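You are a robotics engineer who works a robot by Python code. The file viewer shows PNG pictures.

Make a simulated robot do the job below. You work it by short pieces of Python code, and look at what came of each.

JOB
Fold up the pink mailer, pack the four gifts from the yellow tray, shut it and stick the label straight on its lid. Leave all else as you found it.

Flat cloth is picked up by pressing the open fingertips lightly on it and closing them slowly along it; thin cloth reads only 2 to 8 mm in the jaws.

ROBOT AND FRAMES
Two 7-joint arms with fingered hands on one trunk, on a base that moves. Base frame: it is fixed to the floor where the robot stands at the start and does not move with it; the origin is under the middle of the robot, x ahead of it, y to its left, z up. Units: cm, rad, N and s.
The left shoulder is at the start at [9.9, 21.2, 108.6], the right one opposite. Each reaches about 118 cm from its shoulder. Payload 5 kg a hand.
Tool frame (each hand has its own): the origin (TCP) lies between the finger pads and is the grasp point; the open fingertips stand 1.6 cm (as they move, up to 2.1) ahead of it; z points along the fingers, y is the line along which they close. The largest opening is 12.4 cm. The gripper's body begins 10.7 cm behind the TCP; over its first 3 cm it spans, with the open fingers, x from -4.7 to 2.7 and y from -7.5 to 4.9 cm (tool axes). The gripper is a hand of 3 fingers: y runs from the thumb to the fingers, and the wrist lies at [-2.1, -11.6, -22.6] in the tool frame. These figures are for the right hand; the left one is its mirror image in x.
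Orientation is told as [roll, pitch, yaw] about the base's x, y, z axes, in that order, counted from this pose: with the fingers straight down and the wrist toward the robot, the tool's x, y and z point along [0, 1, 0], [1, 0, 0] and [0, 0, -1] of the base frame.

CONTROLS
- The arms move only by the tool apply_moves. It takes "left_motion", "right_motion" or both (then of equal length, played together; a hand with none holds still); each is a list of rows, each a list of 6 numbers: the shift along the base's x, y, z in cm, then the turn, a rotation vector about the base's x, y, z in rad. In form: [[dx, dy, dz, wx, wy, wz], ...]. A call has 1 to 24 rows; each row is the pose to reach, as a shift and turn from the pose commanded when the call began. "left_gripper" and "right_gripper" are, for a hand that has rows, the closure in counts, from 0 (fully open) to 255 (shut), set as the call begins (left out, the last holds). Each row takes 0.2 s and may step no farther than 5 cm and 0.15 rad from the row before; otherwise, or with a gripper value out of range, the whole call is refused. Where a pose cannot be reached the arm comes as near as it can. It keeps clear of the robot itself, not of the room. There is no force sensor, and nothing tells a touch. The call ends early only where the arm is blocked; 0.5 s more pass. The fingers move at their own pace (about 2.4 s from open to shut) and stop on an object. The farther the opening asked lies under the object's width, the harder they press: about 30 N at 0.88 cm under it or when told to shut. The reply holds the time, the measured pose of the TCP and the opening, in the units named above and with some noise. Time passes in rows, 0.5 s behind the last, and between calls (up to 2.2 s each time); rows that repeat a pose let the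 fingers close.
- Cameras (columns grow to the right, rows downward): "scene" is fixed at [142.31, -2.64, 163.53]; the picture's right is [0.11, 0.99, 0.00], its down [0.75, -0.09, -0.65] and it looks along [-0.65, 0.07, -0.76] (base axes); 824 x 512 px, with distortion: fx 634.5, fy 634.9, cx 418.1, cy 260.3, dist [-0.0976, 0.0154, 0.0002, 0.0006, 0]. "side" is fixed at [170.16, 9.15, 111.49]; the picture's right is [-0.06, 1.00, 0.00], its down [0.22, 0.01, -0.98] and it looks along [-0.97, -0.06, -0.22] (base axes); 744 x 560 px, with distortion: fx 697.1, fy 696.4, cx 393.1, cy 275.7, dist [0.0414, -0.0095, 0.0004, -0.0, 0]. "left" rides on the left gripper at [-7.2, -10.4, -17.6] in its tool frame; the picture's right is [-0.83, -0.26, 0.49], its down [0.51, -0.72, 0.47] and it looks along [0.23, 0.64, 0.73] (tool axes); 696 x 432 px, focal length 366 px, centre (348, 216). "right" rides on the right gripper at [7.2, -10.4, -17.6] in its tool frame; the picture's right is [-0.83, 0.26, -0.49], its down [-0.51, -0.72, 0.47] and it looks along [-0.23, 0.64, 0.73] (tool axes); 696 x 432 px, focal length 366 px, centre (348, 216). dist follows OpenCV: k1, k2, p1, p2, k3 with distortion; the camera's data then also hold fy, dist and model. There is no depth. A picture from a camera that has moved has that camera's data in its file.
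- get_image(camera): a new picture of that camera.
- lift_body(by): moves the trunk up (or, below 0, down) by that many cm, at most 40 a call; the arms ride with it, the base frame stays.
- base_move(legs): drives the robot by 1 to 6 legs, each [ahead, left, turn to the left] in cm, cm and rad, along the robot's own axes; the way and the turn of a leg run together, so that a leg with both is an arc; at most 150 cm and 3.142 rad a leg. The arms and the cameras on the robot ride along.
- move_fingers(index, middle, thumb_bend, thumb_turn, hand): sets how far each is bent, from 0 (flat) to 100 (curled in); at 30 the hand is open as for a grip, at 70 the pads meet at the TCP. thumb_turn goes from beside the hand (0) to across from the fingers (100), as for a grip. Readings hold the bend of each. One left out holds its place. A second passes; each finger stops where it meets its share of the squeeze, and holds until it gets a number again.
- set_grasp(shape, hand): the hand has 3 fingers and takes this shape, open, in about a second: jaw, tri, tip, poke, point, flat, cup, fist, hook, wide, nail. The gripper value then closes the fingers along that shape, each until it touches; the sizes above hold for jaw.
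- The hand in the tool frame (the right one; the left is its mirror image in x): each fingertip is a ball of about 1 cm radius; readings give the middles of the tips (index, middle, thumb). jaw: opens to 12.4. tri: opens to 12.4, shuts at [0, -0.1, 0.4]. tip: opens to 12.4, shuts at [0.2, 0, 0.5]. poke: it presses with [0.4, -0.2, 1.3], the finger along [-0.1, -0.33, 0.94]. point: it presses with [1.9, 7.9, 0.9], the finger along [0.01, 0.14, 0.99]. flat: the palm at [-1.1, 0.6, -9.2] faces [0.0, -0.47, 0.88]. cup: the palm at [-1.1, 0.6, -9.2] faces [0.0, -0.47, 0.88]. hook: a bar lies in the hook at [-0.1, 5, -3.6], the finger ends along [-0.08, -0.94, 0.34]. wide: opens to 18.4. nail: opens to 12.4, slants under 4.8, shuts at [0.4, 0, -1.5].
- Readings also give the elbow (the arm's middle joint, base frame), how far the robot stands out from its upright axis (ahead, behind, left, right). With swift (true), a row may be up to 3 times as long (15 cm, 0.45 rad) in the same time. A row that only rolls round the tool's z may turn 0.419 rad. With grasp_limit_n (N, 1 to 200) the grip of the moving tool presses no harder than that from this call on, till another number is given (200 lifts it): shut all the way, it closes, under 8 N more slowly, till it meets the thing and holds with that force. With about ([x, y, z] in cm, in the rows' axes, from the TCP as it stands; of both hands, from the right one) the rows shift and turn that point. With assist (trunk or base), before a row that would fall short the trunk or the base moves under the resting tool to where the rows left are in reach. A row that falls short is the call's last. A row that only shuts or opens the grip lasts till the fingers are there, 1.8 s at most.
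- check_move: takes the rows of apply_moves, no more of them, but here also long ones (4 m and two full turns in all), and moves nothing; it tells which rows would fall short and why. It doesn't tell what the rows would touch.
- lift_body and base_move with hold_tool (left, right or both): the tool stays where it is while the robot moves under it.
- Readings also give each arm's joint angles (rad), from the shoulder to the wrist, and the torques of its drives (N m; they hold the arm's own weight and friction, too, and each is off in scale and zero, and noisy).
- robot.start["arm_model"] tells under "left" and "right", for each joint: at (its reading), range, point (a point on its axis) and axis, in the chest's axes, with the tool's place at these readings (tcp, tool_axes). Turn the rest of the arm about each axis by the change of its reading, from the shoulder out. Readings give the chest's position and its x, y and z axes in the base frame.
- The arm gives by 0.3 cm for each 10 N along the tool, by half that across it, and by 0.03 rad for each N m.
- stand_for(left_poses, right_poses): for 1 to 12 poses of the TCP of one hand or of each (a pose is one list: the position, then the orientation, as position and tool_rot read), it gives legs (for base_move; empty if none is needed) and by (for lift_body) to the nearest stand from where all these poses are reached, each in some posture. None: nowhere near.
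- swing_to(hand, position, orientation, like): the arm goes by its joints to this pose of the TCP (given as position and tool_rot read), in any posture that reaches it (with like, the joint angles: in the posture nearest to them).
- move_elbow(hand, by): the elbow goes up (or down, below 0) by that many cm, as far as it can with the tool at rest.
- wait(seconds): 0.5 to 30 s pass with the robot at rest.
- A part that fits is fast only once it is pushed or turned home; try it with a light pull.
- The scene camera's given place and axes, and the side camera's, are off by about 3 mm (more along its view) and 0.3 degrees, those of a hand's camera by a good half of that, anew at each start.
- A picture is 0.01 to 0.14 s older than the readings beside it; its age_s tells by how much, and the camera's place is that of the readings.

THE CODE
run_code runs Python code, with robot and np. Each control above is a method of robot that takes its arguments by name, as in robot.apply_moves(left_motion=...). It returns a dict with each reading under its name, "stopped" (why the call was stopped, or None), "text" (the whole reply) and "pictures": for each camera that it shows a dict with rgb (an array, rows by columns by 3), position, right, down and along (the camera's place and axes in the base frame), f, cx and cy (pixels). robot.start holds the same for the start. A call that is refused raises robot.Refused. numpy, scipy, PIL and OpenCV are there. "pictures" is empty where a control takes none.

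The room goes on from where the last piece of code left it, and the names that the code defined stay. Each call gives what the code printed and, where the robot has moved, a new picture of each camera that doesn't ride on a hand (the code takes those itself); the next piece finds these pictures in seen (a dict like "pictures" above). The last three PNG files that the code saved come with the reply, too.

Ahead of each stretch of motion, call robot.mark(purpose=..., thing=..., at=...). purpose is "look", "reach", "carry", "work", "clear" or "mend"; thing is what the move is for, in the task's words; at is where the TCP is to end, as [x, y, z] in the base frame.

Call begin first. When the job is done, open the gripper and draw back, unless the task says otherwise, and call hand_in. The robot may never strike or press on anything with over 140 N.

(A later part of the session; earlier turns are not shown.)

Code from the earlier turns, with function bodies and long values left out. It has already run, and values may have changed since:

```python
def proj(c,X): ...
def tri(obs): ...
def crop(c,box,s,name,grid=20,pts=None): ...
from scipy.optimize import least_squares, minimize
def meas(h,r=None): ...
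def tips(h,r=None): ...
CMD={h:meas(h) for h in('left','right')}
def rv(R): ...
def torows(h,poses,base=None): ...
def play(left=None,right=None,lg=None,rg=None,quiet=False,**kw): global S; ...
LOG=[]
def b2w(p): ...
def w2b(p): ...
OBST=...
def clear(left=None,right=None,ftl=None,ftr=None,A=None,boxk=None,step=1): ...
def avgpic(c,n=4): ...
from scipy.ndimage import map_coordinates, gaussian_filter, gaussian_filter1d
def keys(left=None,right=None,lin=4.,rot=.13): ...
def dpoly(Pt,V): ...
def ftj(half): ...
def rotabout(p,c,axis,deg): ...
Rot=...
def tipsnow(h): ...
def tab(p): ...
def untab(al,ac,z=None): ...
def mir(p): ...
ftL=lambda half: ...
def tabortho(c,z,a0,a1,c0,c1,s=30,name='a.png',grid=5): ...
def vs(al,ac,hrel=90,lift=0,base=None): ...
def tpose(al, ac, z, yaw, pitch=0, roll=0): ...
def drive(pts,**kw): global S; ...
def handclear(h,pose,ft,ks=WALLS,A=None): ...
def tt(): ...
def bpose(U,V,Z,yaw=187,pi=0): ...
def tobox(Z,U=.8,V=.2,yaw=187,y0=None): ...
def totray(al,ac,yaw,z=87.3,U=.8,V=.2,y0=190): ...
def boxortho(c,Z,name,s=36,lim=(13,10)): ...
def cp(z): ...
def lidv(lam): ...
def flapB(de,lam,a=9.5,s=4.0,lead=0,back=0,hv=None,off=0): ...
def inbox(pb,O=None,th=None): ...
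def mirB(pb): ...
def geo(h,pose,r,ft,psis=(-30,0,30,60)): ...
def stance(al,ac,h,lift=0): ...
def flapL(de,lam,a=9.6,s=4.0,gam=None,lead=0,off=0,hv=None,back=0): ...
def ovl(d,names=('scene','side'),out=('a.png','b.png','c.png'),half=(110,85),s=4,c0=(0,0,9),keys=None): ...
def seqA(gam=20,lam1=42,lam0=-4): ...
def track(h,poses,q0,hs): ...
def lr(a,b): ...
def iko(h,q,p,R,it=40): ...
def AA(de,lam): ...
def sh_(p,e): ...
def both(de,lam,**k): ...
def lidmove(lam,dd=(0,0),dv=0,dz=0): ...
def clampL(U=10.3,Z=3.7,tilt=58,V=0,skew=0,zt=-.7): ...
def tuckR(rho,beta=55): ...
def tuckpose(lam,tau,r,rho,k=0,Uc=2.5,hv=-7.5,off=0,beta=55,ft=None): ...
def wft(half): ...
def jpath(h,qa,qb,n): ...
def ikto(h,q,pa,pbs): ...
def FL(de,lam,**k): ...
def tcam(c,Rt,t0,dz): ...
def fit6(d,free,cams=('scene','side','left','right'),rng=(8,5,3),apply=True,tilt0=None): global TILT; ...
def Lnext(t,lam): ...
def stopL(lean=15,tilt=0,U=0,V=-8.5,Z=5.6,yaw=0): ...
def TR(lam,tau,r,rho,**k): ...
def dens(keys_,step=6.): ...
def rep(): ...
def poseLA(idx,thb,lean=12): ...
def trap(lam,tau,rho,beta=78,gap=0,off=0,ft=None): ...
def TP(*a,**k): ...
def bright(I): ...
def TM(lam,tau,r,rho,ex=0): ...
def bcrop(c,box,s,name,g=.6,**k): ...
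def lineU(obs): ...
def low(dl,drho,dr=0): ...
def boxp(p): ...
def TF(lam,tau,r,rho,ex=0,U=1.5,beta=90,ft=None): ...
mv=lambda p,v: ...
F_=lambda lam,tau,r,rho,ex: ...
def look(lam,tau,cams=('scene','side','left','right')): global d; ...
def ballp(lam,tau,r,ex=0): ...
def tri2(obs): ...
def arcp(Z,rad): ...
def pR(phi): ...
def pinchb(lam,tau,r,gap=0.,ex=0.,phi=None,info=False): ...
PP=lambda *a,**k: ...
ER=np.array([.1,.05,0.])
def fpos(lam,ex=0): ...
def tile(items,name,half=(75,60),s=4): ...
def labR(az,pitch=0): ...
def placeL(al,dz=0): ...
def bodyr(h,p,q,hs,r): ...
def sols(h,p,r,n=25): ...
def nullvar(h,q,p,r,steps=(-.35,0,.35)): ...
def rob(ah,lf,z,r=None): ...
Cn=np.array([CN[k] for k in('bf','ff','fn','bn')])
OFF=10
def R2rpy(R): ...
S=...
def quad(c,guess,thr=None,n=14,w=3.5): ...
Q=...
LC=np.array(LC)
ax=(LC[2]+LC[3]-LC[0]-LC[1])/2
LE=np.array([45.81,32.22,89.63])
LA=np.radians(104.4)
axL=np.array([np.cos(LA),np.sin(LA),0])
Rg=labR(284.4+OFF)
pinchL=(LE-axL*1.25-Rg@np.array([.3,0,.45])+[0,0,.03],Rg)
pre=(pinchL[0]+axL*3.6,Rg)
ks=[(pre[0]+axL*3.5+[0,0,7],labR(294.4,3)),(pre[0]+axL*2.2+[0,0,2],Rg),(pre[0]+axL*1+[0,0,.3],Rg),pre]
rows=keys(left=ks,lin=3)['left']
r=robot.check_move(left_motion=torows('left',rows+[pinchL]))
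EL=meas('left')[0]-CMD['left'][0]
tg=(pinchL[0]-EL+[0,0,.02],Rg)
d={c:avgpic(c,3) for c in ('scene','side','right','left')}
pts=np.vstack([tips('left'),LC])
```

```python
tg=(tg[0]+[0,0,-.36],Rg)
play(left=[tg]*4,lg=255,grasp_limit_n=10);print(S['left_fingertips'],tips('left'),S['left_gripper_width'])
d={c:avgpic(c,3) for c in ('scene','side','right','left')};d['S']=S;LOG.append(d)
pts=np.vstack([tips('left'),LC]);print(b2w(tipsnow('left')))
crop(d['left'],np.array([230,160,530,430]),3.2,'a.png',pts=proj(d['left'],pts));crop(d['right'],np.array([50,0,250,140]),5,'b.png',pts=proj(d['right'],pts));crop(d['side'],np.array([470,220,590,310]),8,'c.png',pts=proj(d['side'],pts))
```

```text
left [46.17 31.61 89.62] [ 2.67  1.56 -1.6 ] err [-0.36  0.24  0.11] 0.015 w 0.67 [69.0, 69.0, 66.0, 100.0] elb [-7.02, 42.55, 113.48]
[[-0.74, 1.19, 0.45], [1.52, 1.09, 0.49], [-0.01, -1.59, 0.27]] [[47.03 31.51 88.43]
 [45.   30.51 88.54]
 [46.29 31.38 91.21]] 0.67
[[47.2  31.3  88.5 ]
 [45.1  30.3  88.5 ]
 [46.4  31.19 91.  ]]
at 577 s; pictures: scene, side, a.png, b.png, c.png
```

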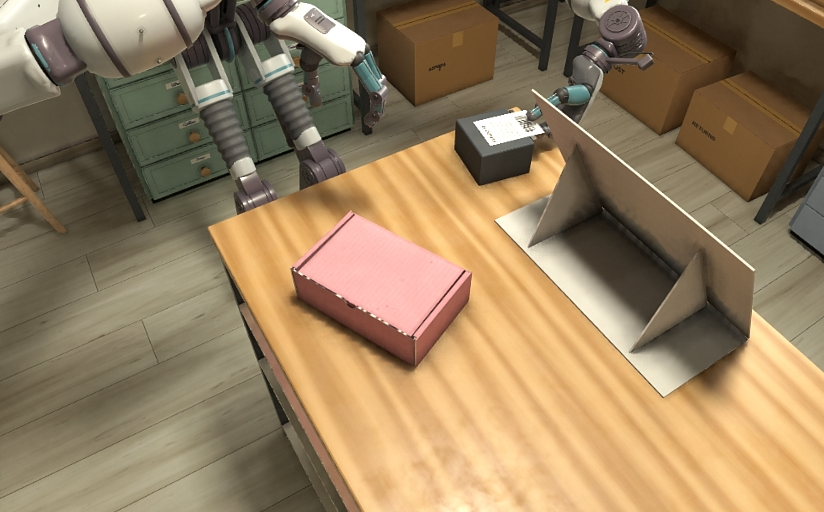

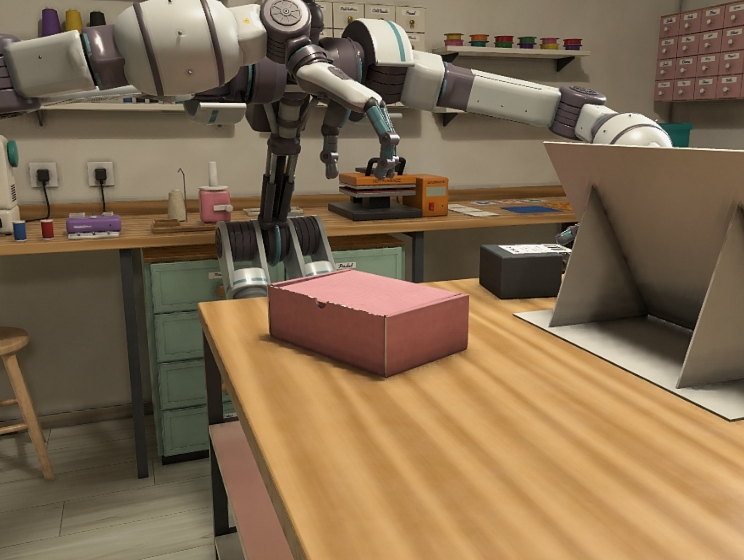

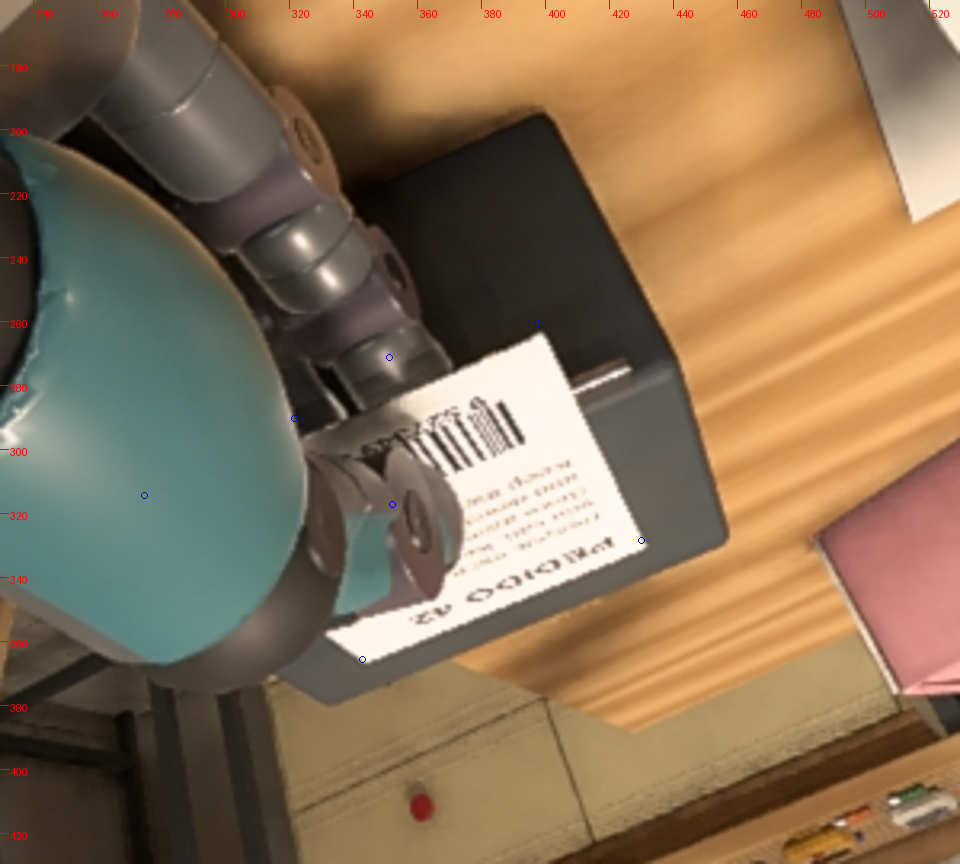

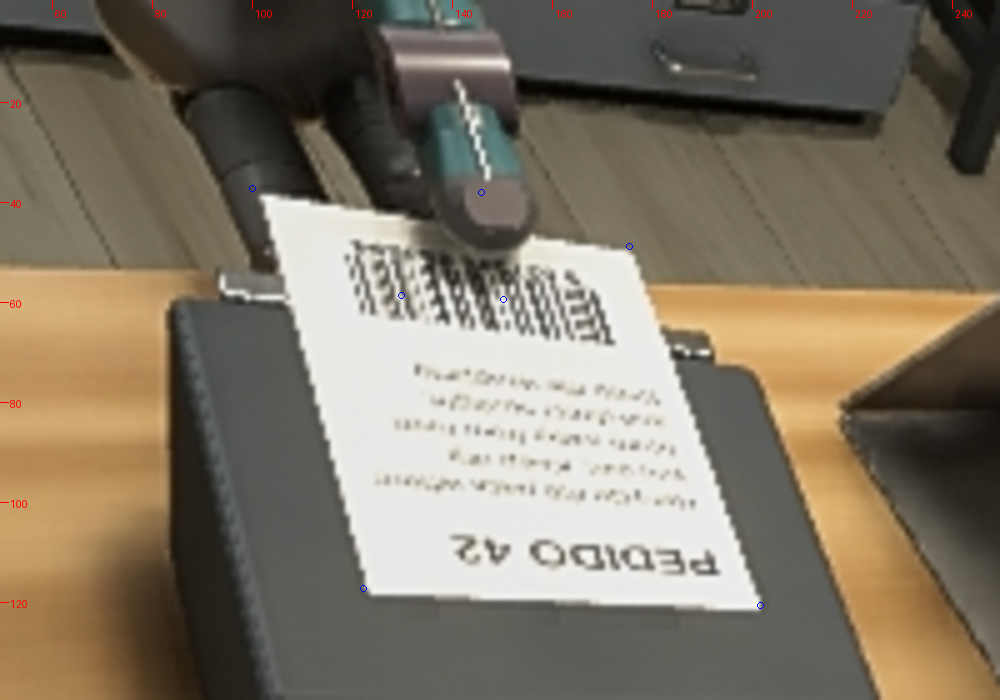

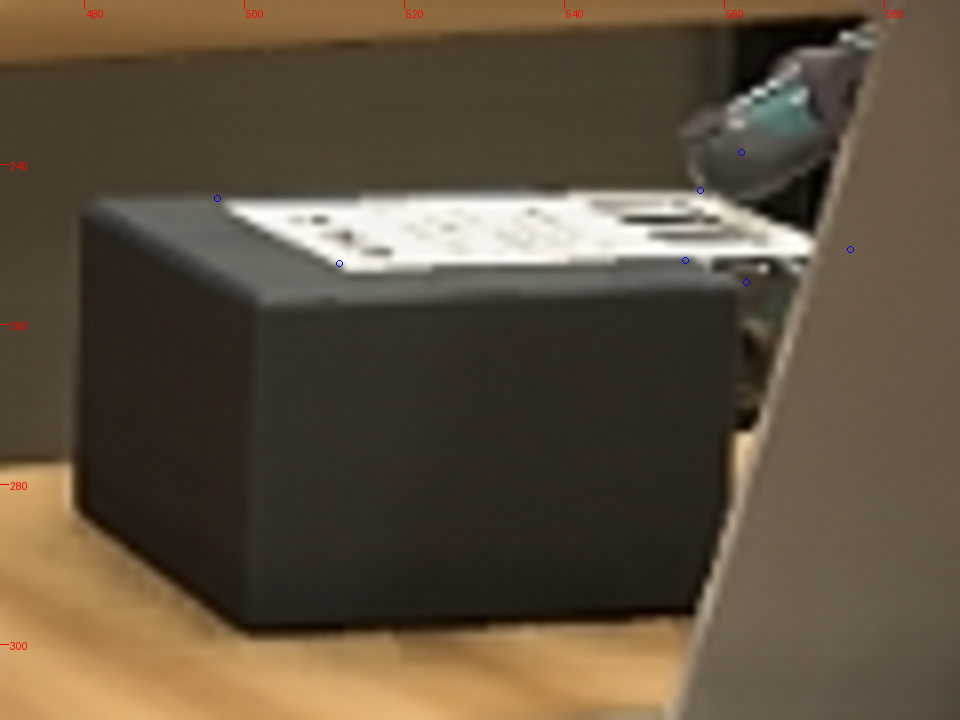

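```python
tn=b2w(tipsnow('left'));print(tn)
if tn[2][2]-tn[:2,2].mean()>2.15:
    S=robot.wait(seconds=.8);print(S['left_fingertips'],S['left_gripper_width'],tips('left'))
d={c:avgpic(c,3) for c in ('scene','side','right','left')};d['S']=S;LOG.append(d)
crop(d['left'],np.array([230,160,530,430]),3.2,'a.png');crop(d['right'],np.array([50,0,250,140]),5,'b.png');crop(d['side'],np.array([470,220,590,310]),8,'c.png')
```

```text
[[47.2  31.3  88.5 ]
 [45.1  30.3  88.5 ]
 [46.4  31.19 91.  ]]
[[-0.85, 0.58, 0.46], [1.61, 0.62, 0.5], [0.01, -1.17, 0.35]] 0.01 [[47.15 31.54 88.91]
 [44.95 30.46 88.88]
 [46.33 31.29 90.66]]
at 578 s; pictures: scene, side, a.png, b.png, c.png
```

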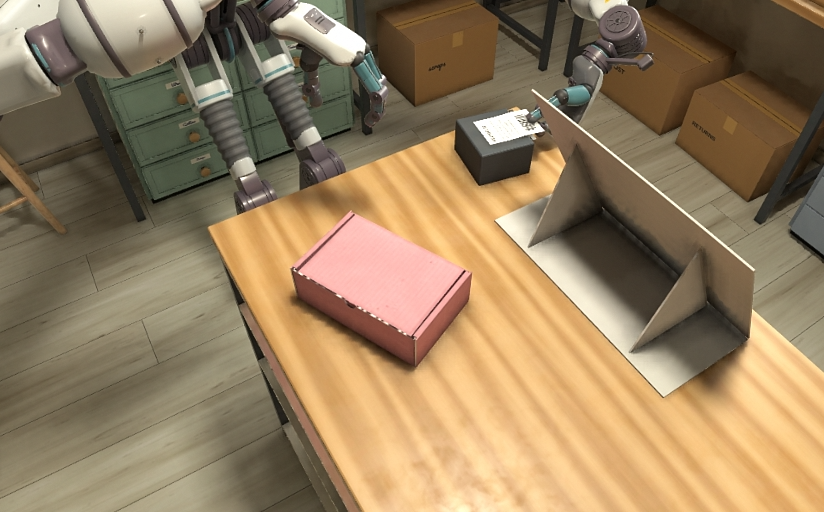

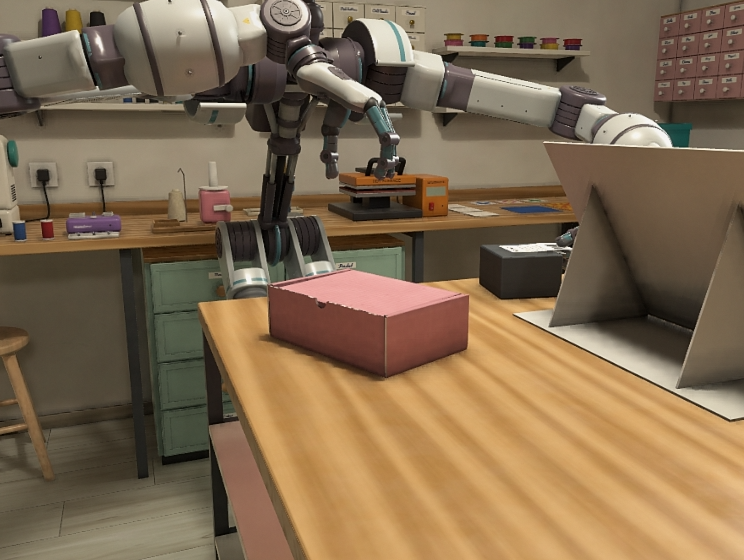

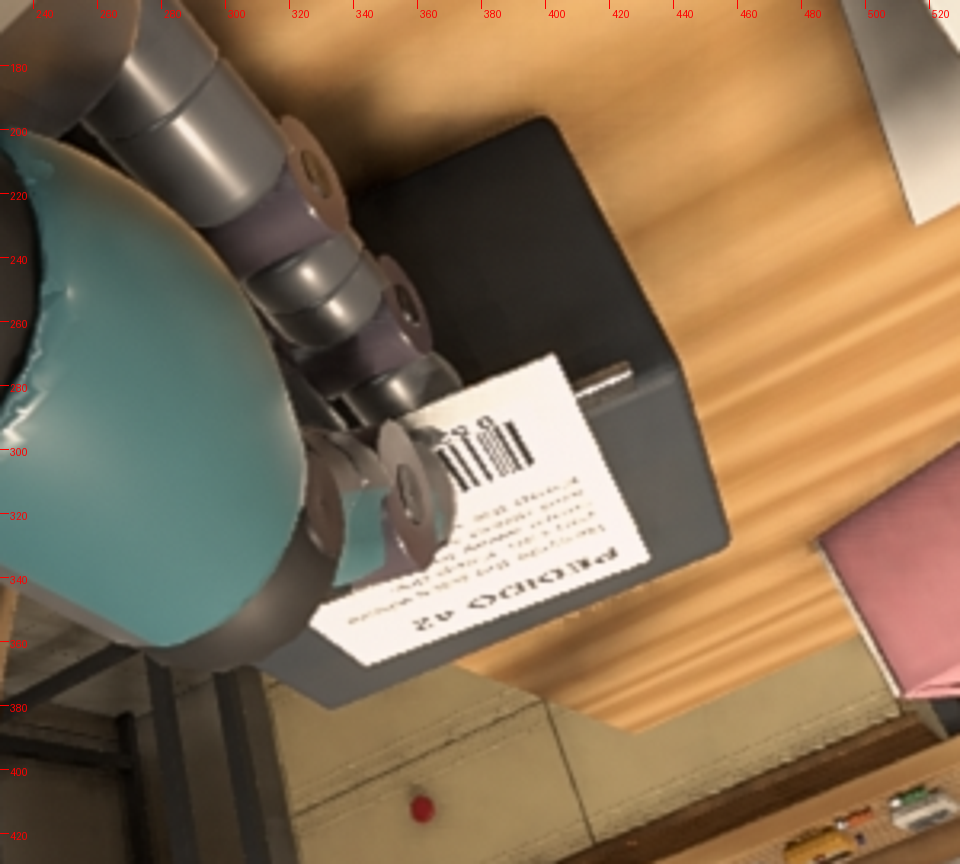

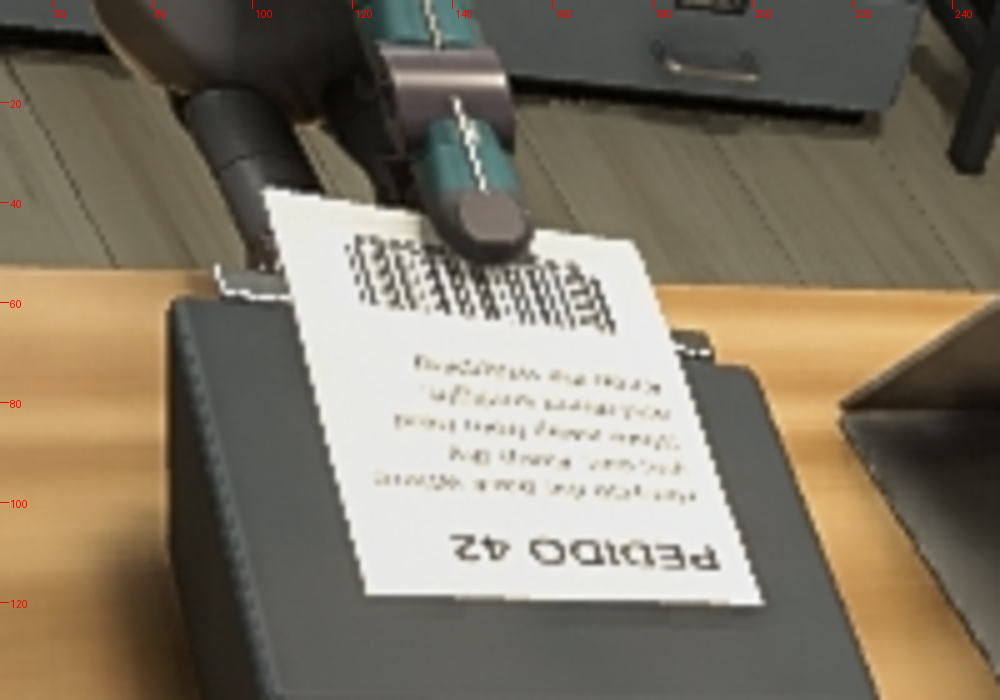

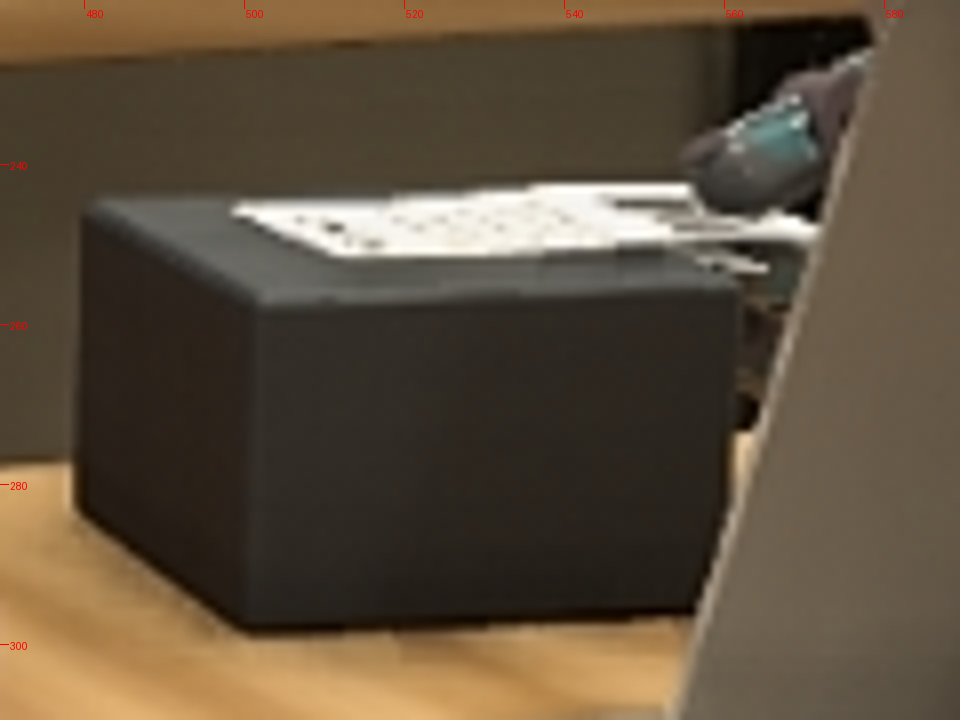

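```python
c0=CMD['left']
ks=[(c0[0]+axL*a+[0,0,z],Rg) for a,z in((.3,.5),(.9,1.3),(1.7,2.4),(2.4,3.9),(2.8,5.8),(2.8,8))]
robot.mark(purpose='carry',thing='label',at=b2w(np.array([-1.9,-4.5,12])).tolist())
play(left=ks);print(S['left_fingertips'])
d={c:avgpic(c,3) for c in ('scene','side','right','left')};d['S']=S;LOG.append(d)
crop(d['left'],np.array([230,160,530,430]),3.2,'a.png');crop(d['scene'],np.array([440,50,600,190]),6,'b.png');crop(d['side'],np.array([460,170,600,310]),6.5,'c.png')
```

```text
left [45.4  34.11 97.49] [ 2.45  1.57 -1.83] err [-0.43  0.03 -0.02] 0.012 w 0.01 [70.0, 71.0, 69.0, 100.0] elb [-8.42, 42.7, 116.22]
[[-0.91, 0.37, 0.5], [1.55, 0.6, 0.3], [0.01, -1.17, 0.35]]
at 580 s; pictures: scene, side, a.png, b.png, c.png
```

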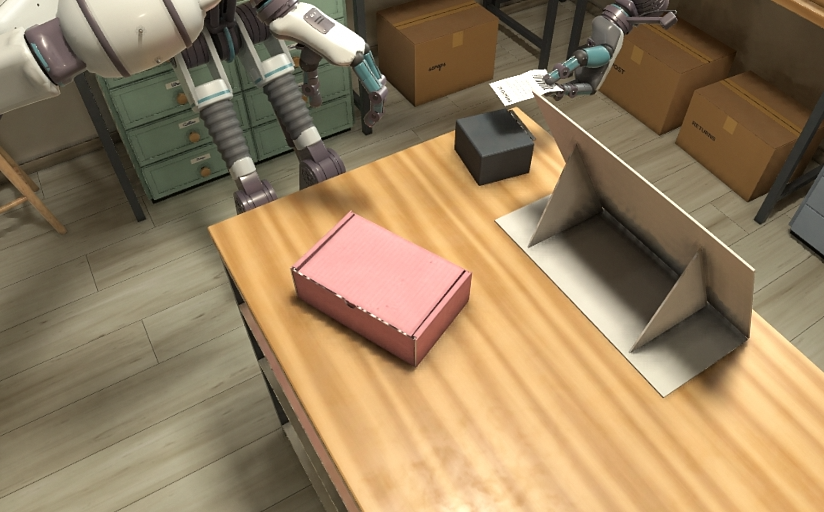

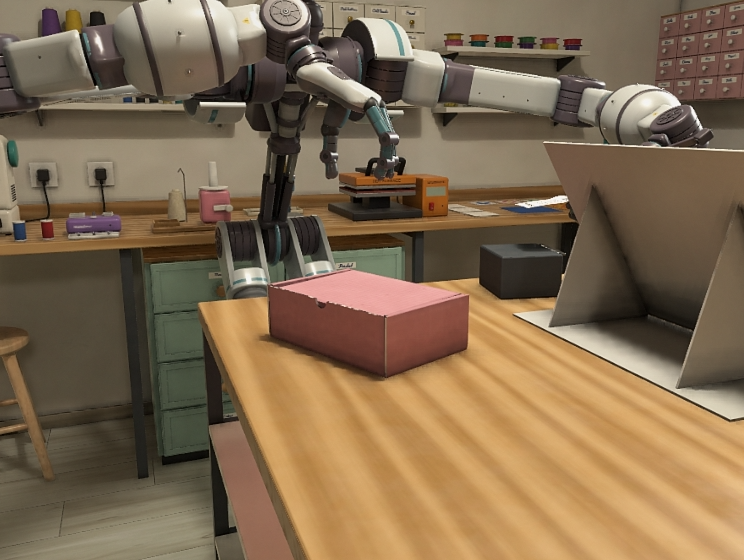

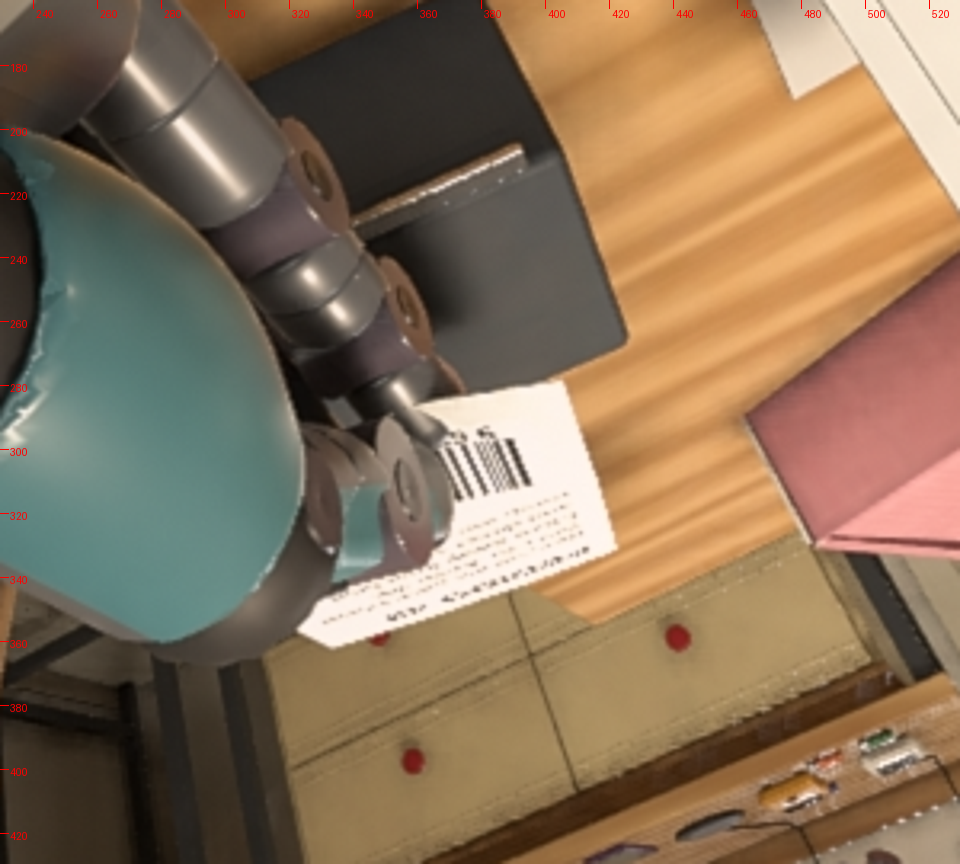

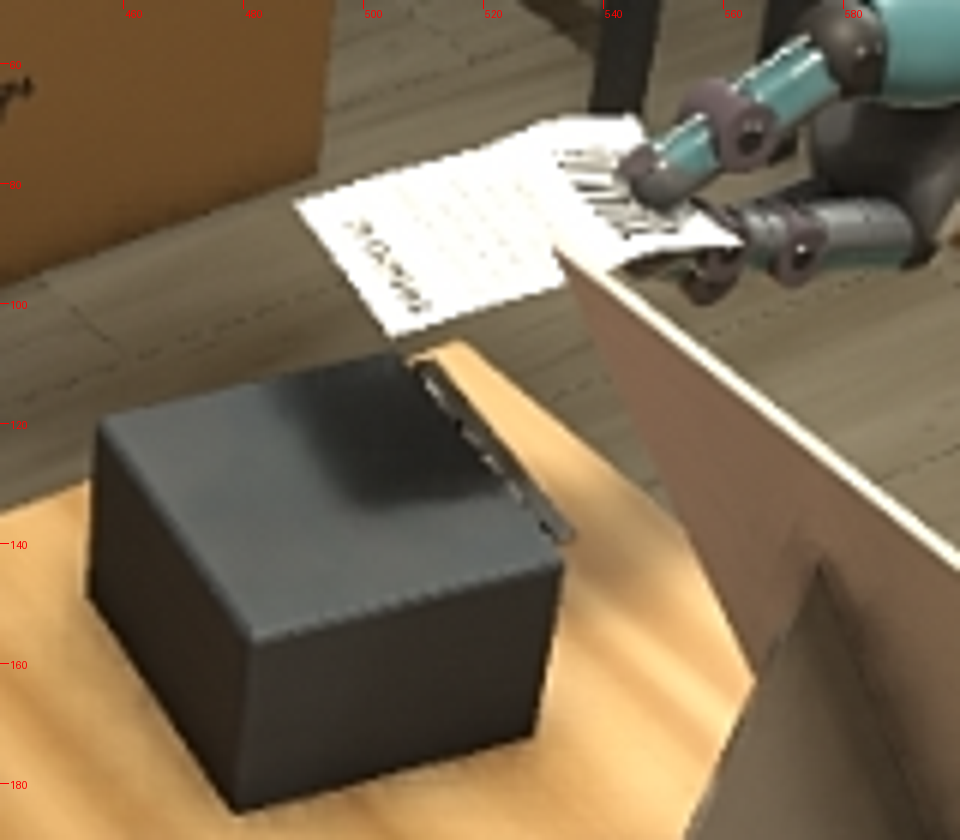

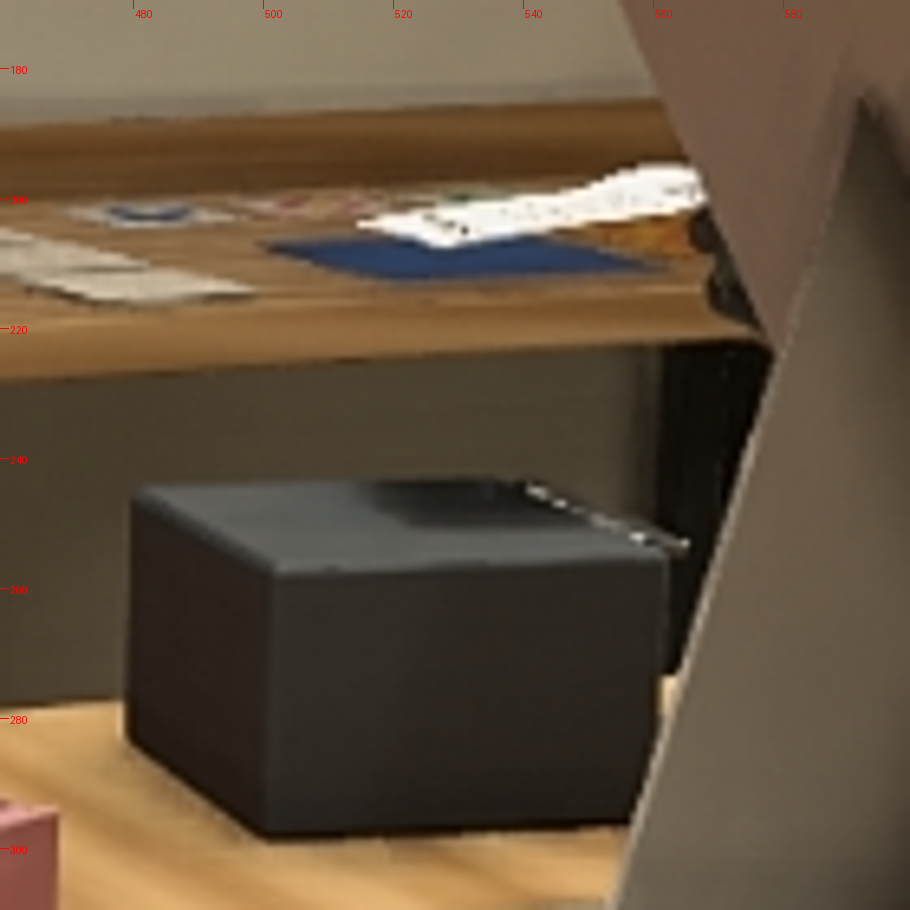

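```python
d={c:avgpic(c,5) for c in ('scene','side','right','left')};d['S']=S;LOG.append(d)
pm=meas('left');FE=[]
for nm,o in dict(A=[('scene',488.3,83),('side',514,203.7),('left',332.3,362)],B=[('scene',504.6,105.2),('side',527.5,207.3),('left',422,330.5)],C=[('scene',563,89.3),('left',405.5,278)]).items():
    X,e=tri([(d[c],u,v) for c,u,v in o]);FE.append(X);print(nm,X.round(2),e,'tool',((X-pm[0])@pm[1]).round(2))
crop(d['left'],np.array([300,260,440,380]),7,'a.png',pts=proj(d['left'],np.array(FE)));crop(d['scene'],np.array([475,55,585,120]),9,'b.png',pts=proj(d['scene'],np.array(FE)));crop(d['right'],np.array([50,0,350,140]),3.5,'c.png',pts=proj(d['right'],np.array(FE)))
v=FE[1]-FE[0];print(np.linalg.norm(v),np.degrees(np.arctan2(v[1],v[0])))
```

```text
A [43.44 22.96 97.18] [0.02, 0.17, 0.16] tool [6.49 0.36 9.27]
B [51.01 24.4  97.43] [0.04, 0.16, 0.13] tool [-0.98  0.1  11.17]
C [48.88 35.48 98.61] [0.0, 0.0] tool [-3.73 -1.13  0.23]
7.712753777144969 10.722427109124151
at 580 s; pictures: a.png, b.png, c.png
```

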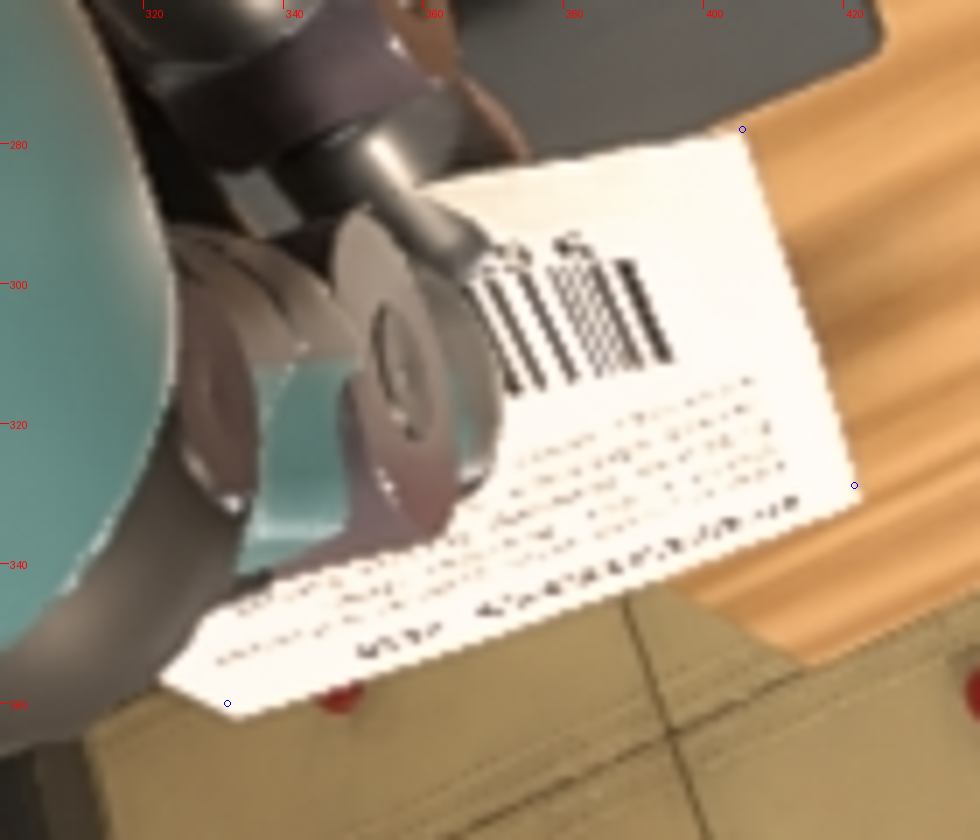

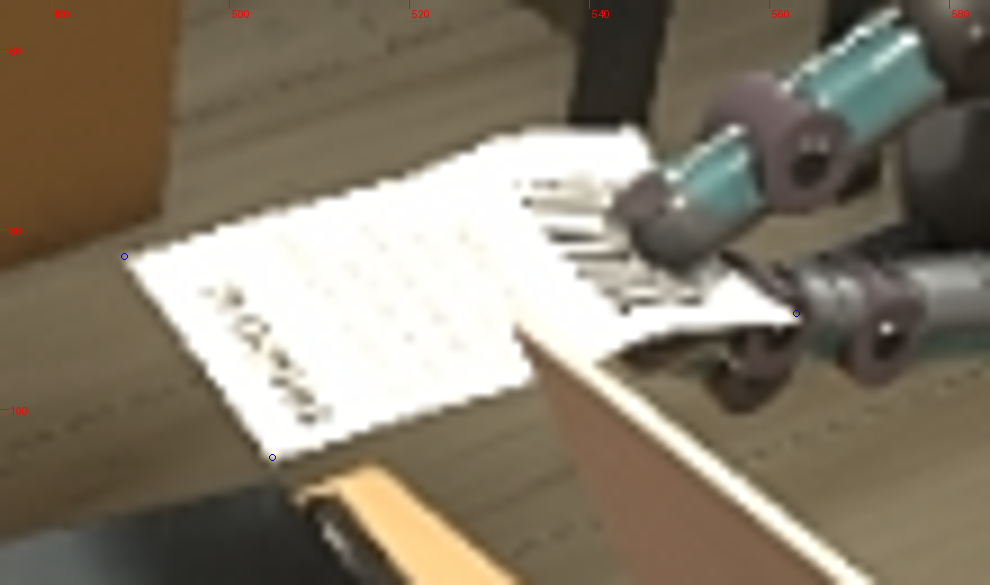

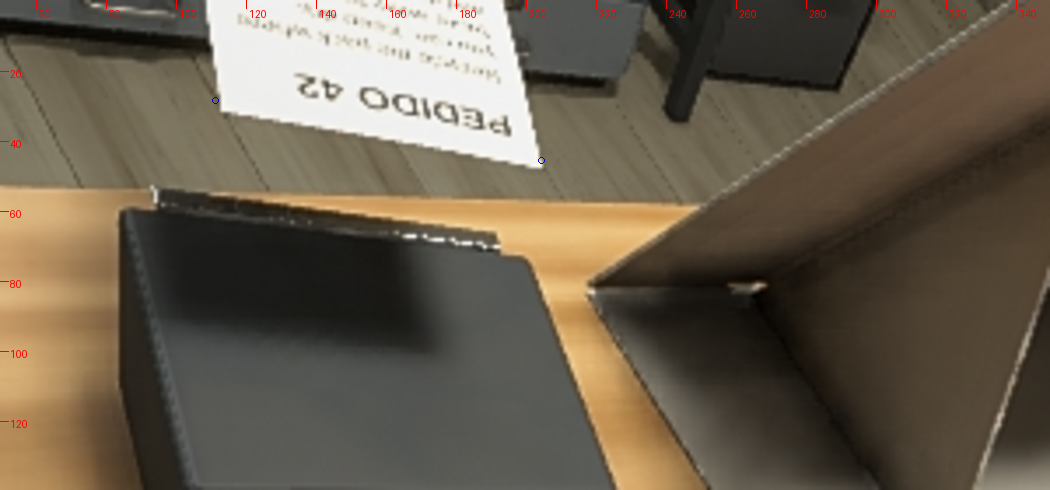

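```python
At,Bt=np.array([6.49,.42,9.3]),np.array([-.98,.17,11.19]);Ft=(At+Bt)/2;Pt=np.array([.25,-.3,.4])
def labframe():
    s=(Bt-At)/np.linalg.norm(Bt-At);a=Ft-Pt;a=a-s*(a@s);a/=np.linalg.norm(a);return np.c_[a,s,np.cross(a,s)]
LF=labframe();print(LF.round(3),(Ft-Pt)@LF)
ZL=7.42
def placeL(al,dz=0,dV=0,dU=0,dyaw=0):
    c,s_=np.cos(np.radians(al)),np.sin(np.radians(al));a=np.array([0,c,-s_]);s=np.array([-1.,0,0]);Rb=Rot.from_euler('z',dyaw,degrees=True).as_matrix()@np.c_[a,s,np.cross(a,s)]@labframe().T
    return inbox((np.array([-1.9+dU,5.6+dV,ZL+dz])-Rb@((At+Bt)/2),Rb))
RV=np.c_[[0,-1,0],[-1,0,0],[0,0,-1.]];print(np.linalg.det(RV))
def rp(V,dz,U=-1.9,tilt=0): return sh_(inbox((np.array([U,V,ZL+1.55+dz]),Rot.from_euler('x',-tilt,degrees=True).as_matrix()@RV)),ER)
ER=np.zeros(3);EL=np.array([-.35,.1,0.])
hovL=sh_(placeL(22,2.5),EL);c0=CMD['left'];T3=lambda a,c,z:untab(a,c,z)
print(tab(c0[0]),tab(hovL[0]),hovL[0])
sl=lambda t:Rot.from_rotvec(t*rv(hovL[1]@c0[1].T)).as_matrix()@c0[1]
lk=[(T3(11,58,99.5),sl(.1)),(T3(11.5,47,100.5),sl(.35)),(T3(16,36,100),sl(.7)),(T3(23,28,98.5),sl(.95)),hovL]
hovR=rp(9.5,8);r0=CMD['right'];sr=lambda t:(r0[0]+(hovR[0]-r0[0])*t,Rot.from_rotvec(t*rv(hovR[1]@r0[1].T)).as_matrix()@r0[1])
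rk=[sr(.2),sr(.5),sr(.8),sr(.95),hovR]
pl=keys(left=lk,right=rk,lin=4.2,rot=.12);print(len(pl['left']))
r=robot.check_move(left_motion=torows('left',pl['left']),right_motion=torows('right',pl['right']));print(r['text'][:100])
clear(left=pl['left'],right=pl['right'],ftr=ftj(3),boxk=['lid','back'])
lab=np.array([At,Bt,Ft,[-3.8,-1,0.2],[3.7,-1,-1.7]]);
for k in('board','disp'): print(k,min(min(dpoly(lab@p[1].T+p[0],V).min() for V in OBST[k]) for p in pl['left']).round(1))
fin=sh_(placeL(22,0),EL);finb=rotabout(mv(fin,(0,-.15,-.6)),w2b(fin[0]+fin[1]@Pt)+[0,-.15,-.6],(-1,0,0),6)
clear(left=[hovL,fin,finb],right=[hovR,rp(4.6,2),rp(4.6,-.15)],ftr=ftj(2.2),boxk=['lid','back'])
print(robot.check_move(left_motion=torows('left',pl['left'][::2]+[hovL,fin,finb]))['text'][:100])
```

```text
[[ 0.24 -0.97  0.05]
 [ 0.06 -0.03 -1.  ]
 [ 0.97  0.24  0.05]] [10.18 -0.03  0.  ]
1.0
[13.44 64.8 ] [29.95 23.99] [77.89  3.91 95.69]
14
every row is in reach
left fingertips at the last pose, as now bent (base frame): [[78.3, 4.6, 95.2]
left q [ 1.93  0.52 -1.6   1.79 -1.93  0.94  0.32] elbow [ 25.41  35.83 117.03]
right q [ 1.82  0.95 -1.27  1.72  1.16 -1.11  0.49] elbow [ 66.17 -56.5  116.55]
{'l:board': (7.5, 'cam', 9), 'l:disp': (4.0, 'middle', 0), 'l:lid': (2.2, 'middle', 13), 'l:back': (2.2, 'middle', 13), 'L-R': (10.4, 'thumb', 'index', 13)}
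board 9.8
disp 8.5
left q [ 2.01  0.48 -1.72  1.75 -1.88  0.95  0.33] elbow [ 27.49  34.71 119.77]
right q [ 1.73  0.9  -1.33  1.77  1.01 -1.04  0.62] elbow [ 66.15 -54.81 113.17]
{'l:table': (7.0, 'middle', 2), 'l:lid': (-0.2, 'middle', 2), 'l:back': (-0.2, 'middle', 2), 'r:table': (7.3, 'index', 2), 'r:lid': (-0.2, 'index', 2), 'L-R': (5.4, 'thumb', 'index', 1)}
every row is in reach
left fingertips at the last pose, as now bent (base frame): [[78.2, 4.8, 92.1]
at 580 s; pictures: scene, side
```

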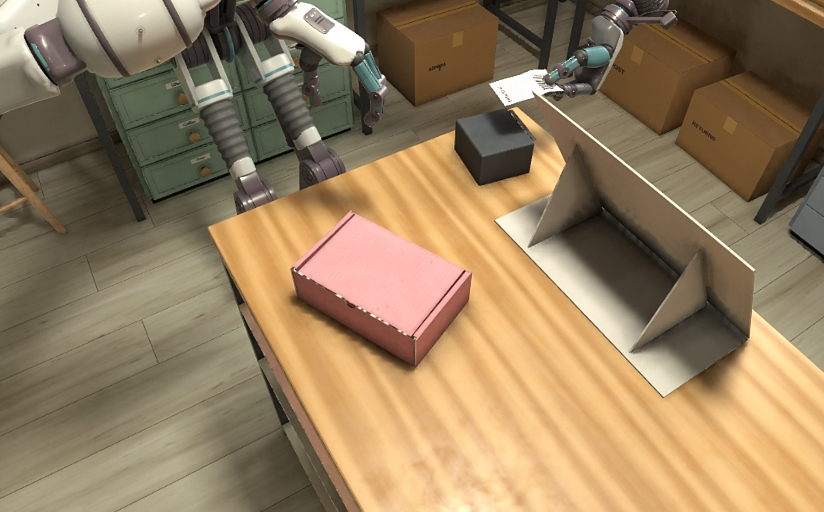

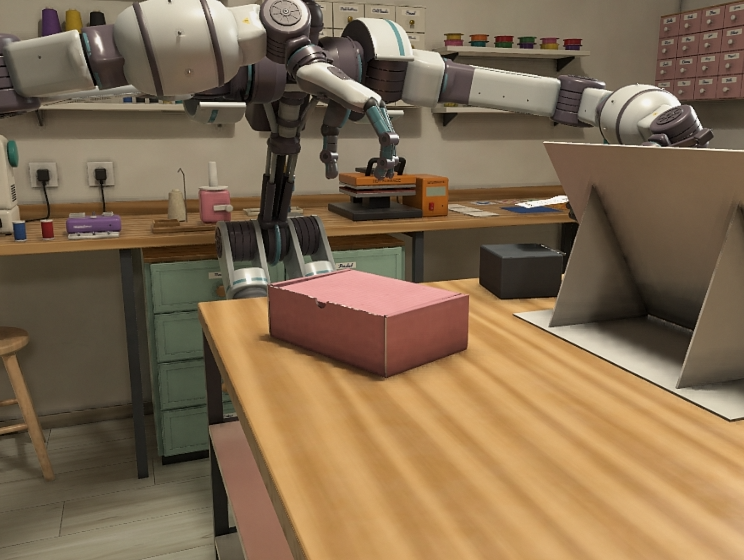

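```python
hovL=sh_(placeL(28,2.2),EL)
lk=[(T3(11,58,99.5),sl(.1)),(T3(11.5,47,100.5),sl(.35)),(T3(16,36,100.5),sl(.7)),(T3(23,28,99),sl(.93)),mv(hovL,(.8,-.8,.8)),hovL]
hovR=rp(9,6.5,U=4.5);rk=[sr(.2),sr(.5),sr(.78),sr(.94),hovR,hovR]
pl=keys(left=lk,right=rk,lin=4.2,rot=.12);print(len(pl['left']))
r=robot.check_move(left_motion=torows('left',pl['left']),right_motion=torows('right',pl['right']));print(r['text'][:100])
clear(left=pl['left'],right=pl['right'],ftr=ftj(3),boxk=['lid','back'])
if r['text'].startswith('every row'):
    robot.mark(purpose='carry',thing='label',at=placeL(28)[0].tolist())
    play(**pl,rg=205);print(S['left_fingertips'],S['right_fingertips'])
```

```text
14
every row is in reach
left fingertips at the last pose, as now bent (base frame): [[78.6, 4.4, 95.9]
left q [ 1.98  0.48 -1.6   1.75 -1.87  1.05  0.3 ] elbow [ 27.48  34.63 118.84]
right q [ 1.78  1.07 -1.27  1.9   1.13 -1.1   0.56] elbow [ 63.83 -61.94 116.59]
{'l:disp': (4.0, 'middle', 0), 'l:lid': (3.4, 'middle', 13), 'l:back': (3.4, 'middle', 13), 'r:lid': (6.6, 'index', 13), 'L-R': (9.2, 'thumb', 'index', 13)}
left [77.92  3.61 96.25] [-0.19  1.14  2.5 ] err [-0.3  -0.01 -0.16] 0.010 w 0.01 [70.0, 71.0, 69.0, 100.0] elb [27.48, 34.79, 118.44]
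right [83.21 -9.76 97.32] [0.01 0.   0.86] err [-0.05 -0.03 -0.25] 0.009 w 2.27 [62.0, 62.0, 63.0, 100.0] elb [63.71, -62.18, 116.06]
[[-0.91, 0.37, 0.5], [1.55, 0.6, 0.3], [0.01, -1.17, 0.35]] [[0.94, 2.03, 0.44], [-1.49, 2.24, 0.42], [0.07, -2.26, 0.4]]
at 584 s; pictures: scene, side
```

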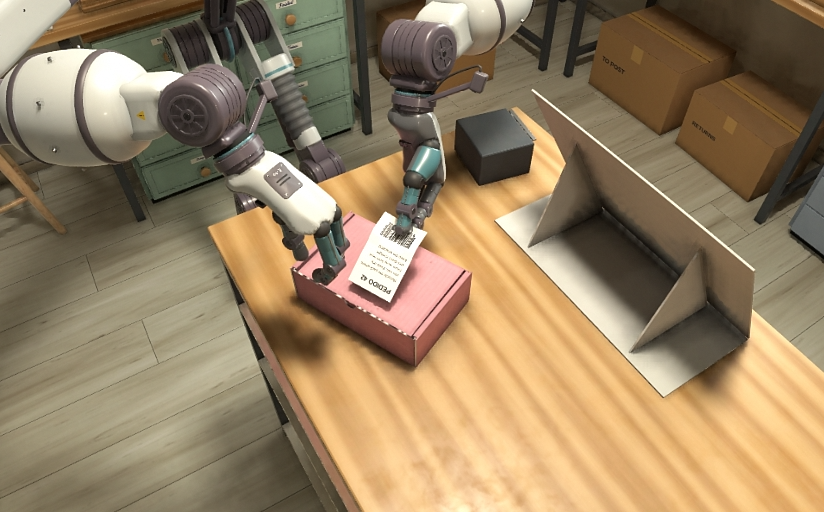

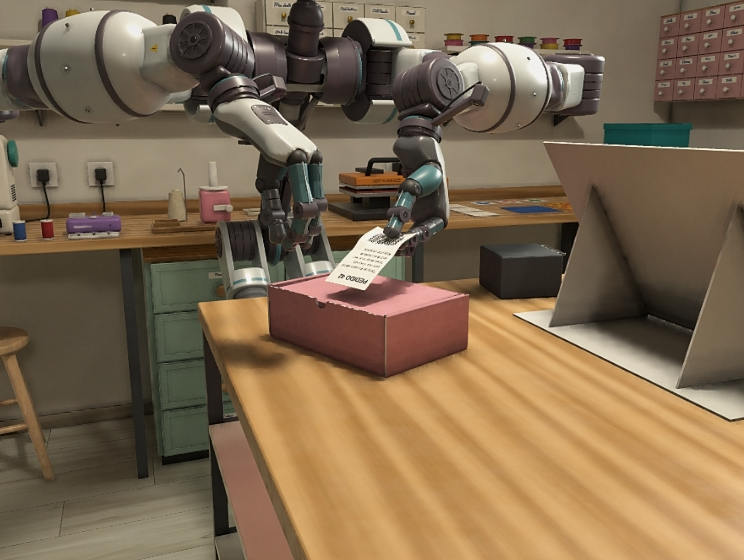

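```python
d={c:avgpic(c,5) for c in ('scene','side','right','left')};d['S']=S;LOG.append(d)
pm=meas('left');pts=np.vstack([pm[0]+pm[1]@At,pm[0]+pm[1]@Bt,Cn]);print(w2b(pts[0]),w2b(pts[1]))
for c in d:
    if c!='S': print(c,proj(d[c],pts[:2]).round(1))
crop(d['scene'],np.array([280,180,490,370]),4.8,'a.png',pts=proj(d['scene'],pts));crop(d['right'],np.array([60,60,480,432]),2.6,'b.png',pts=proj(d['right'],pts));crop(d['left'],np.array([200,180,620,432]),2.8,'c.png',pts=proj(d['left'],pts))
```

```text
[1.9  5.76 9.46] [-5.81  5.69  9.49]
scene [[345.5 278.6]
 [388.3 301.9]]
side [[321.7 278.5]
 [362.4 288. ]]
right [[285.  268.3]
 [318.4 195.3]]
left [[334.6 358.1]
 [423.5 326.9]]
at 584 s; pictures: a.png, b.png, c.png
```

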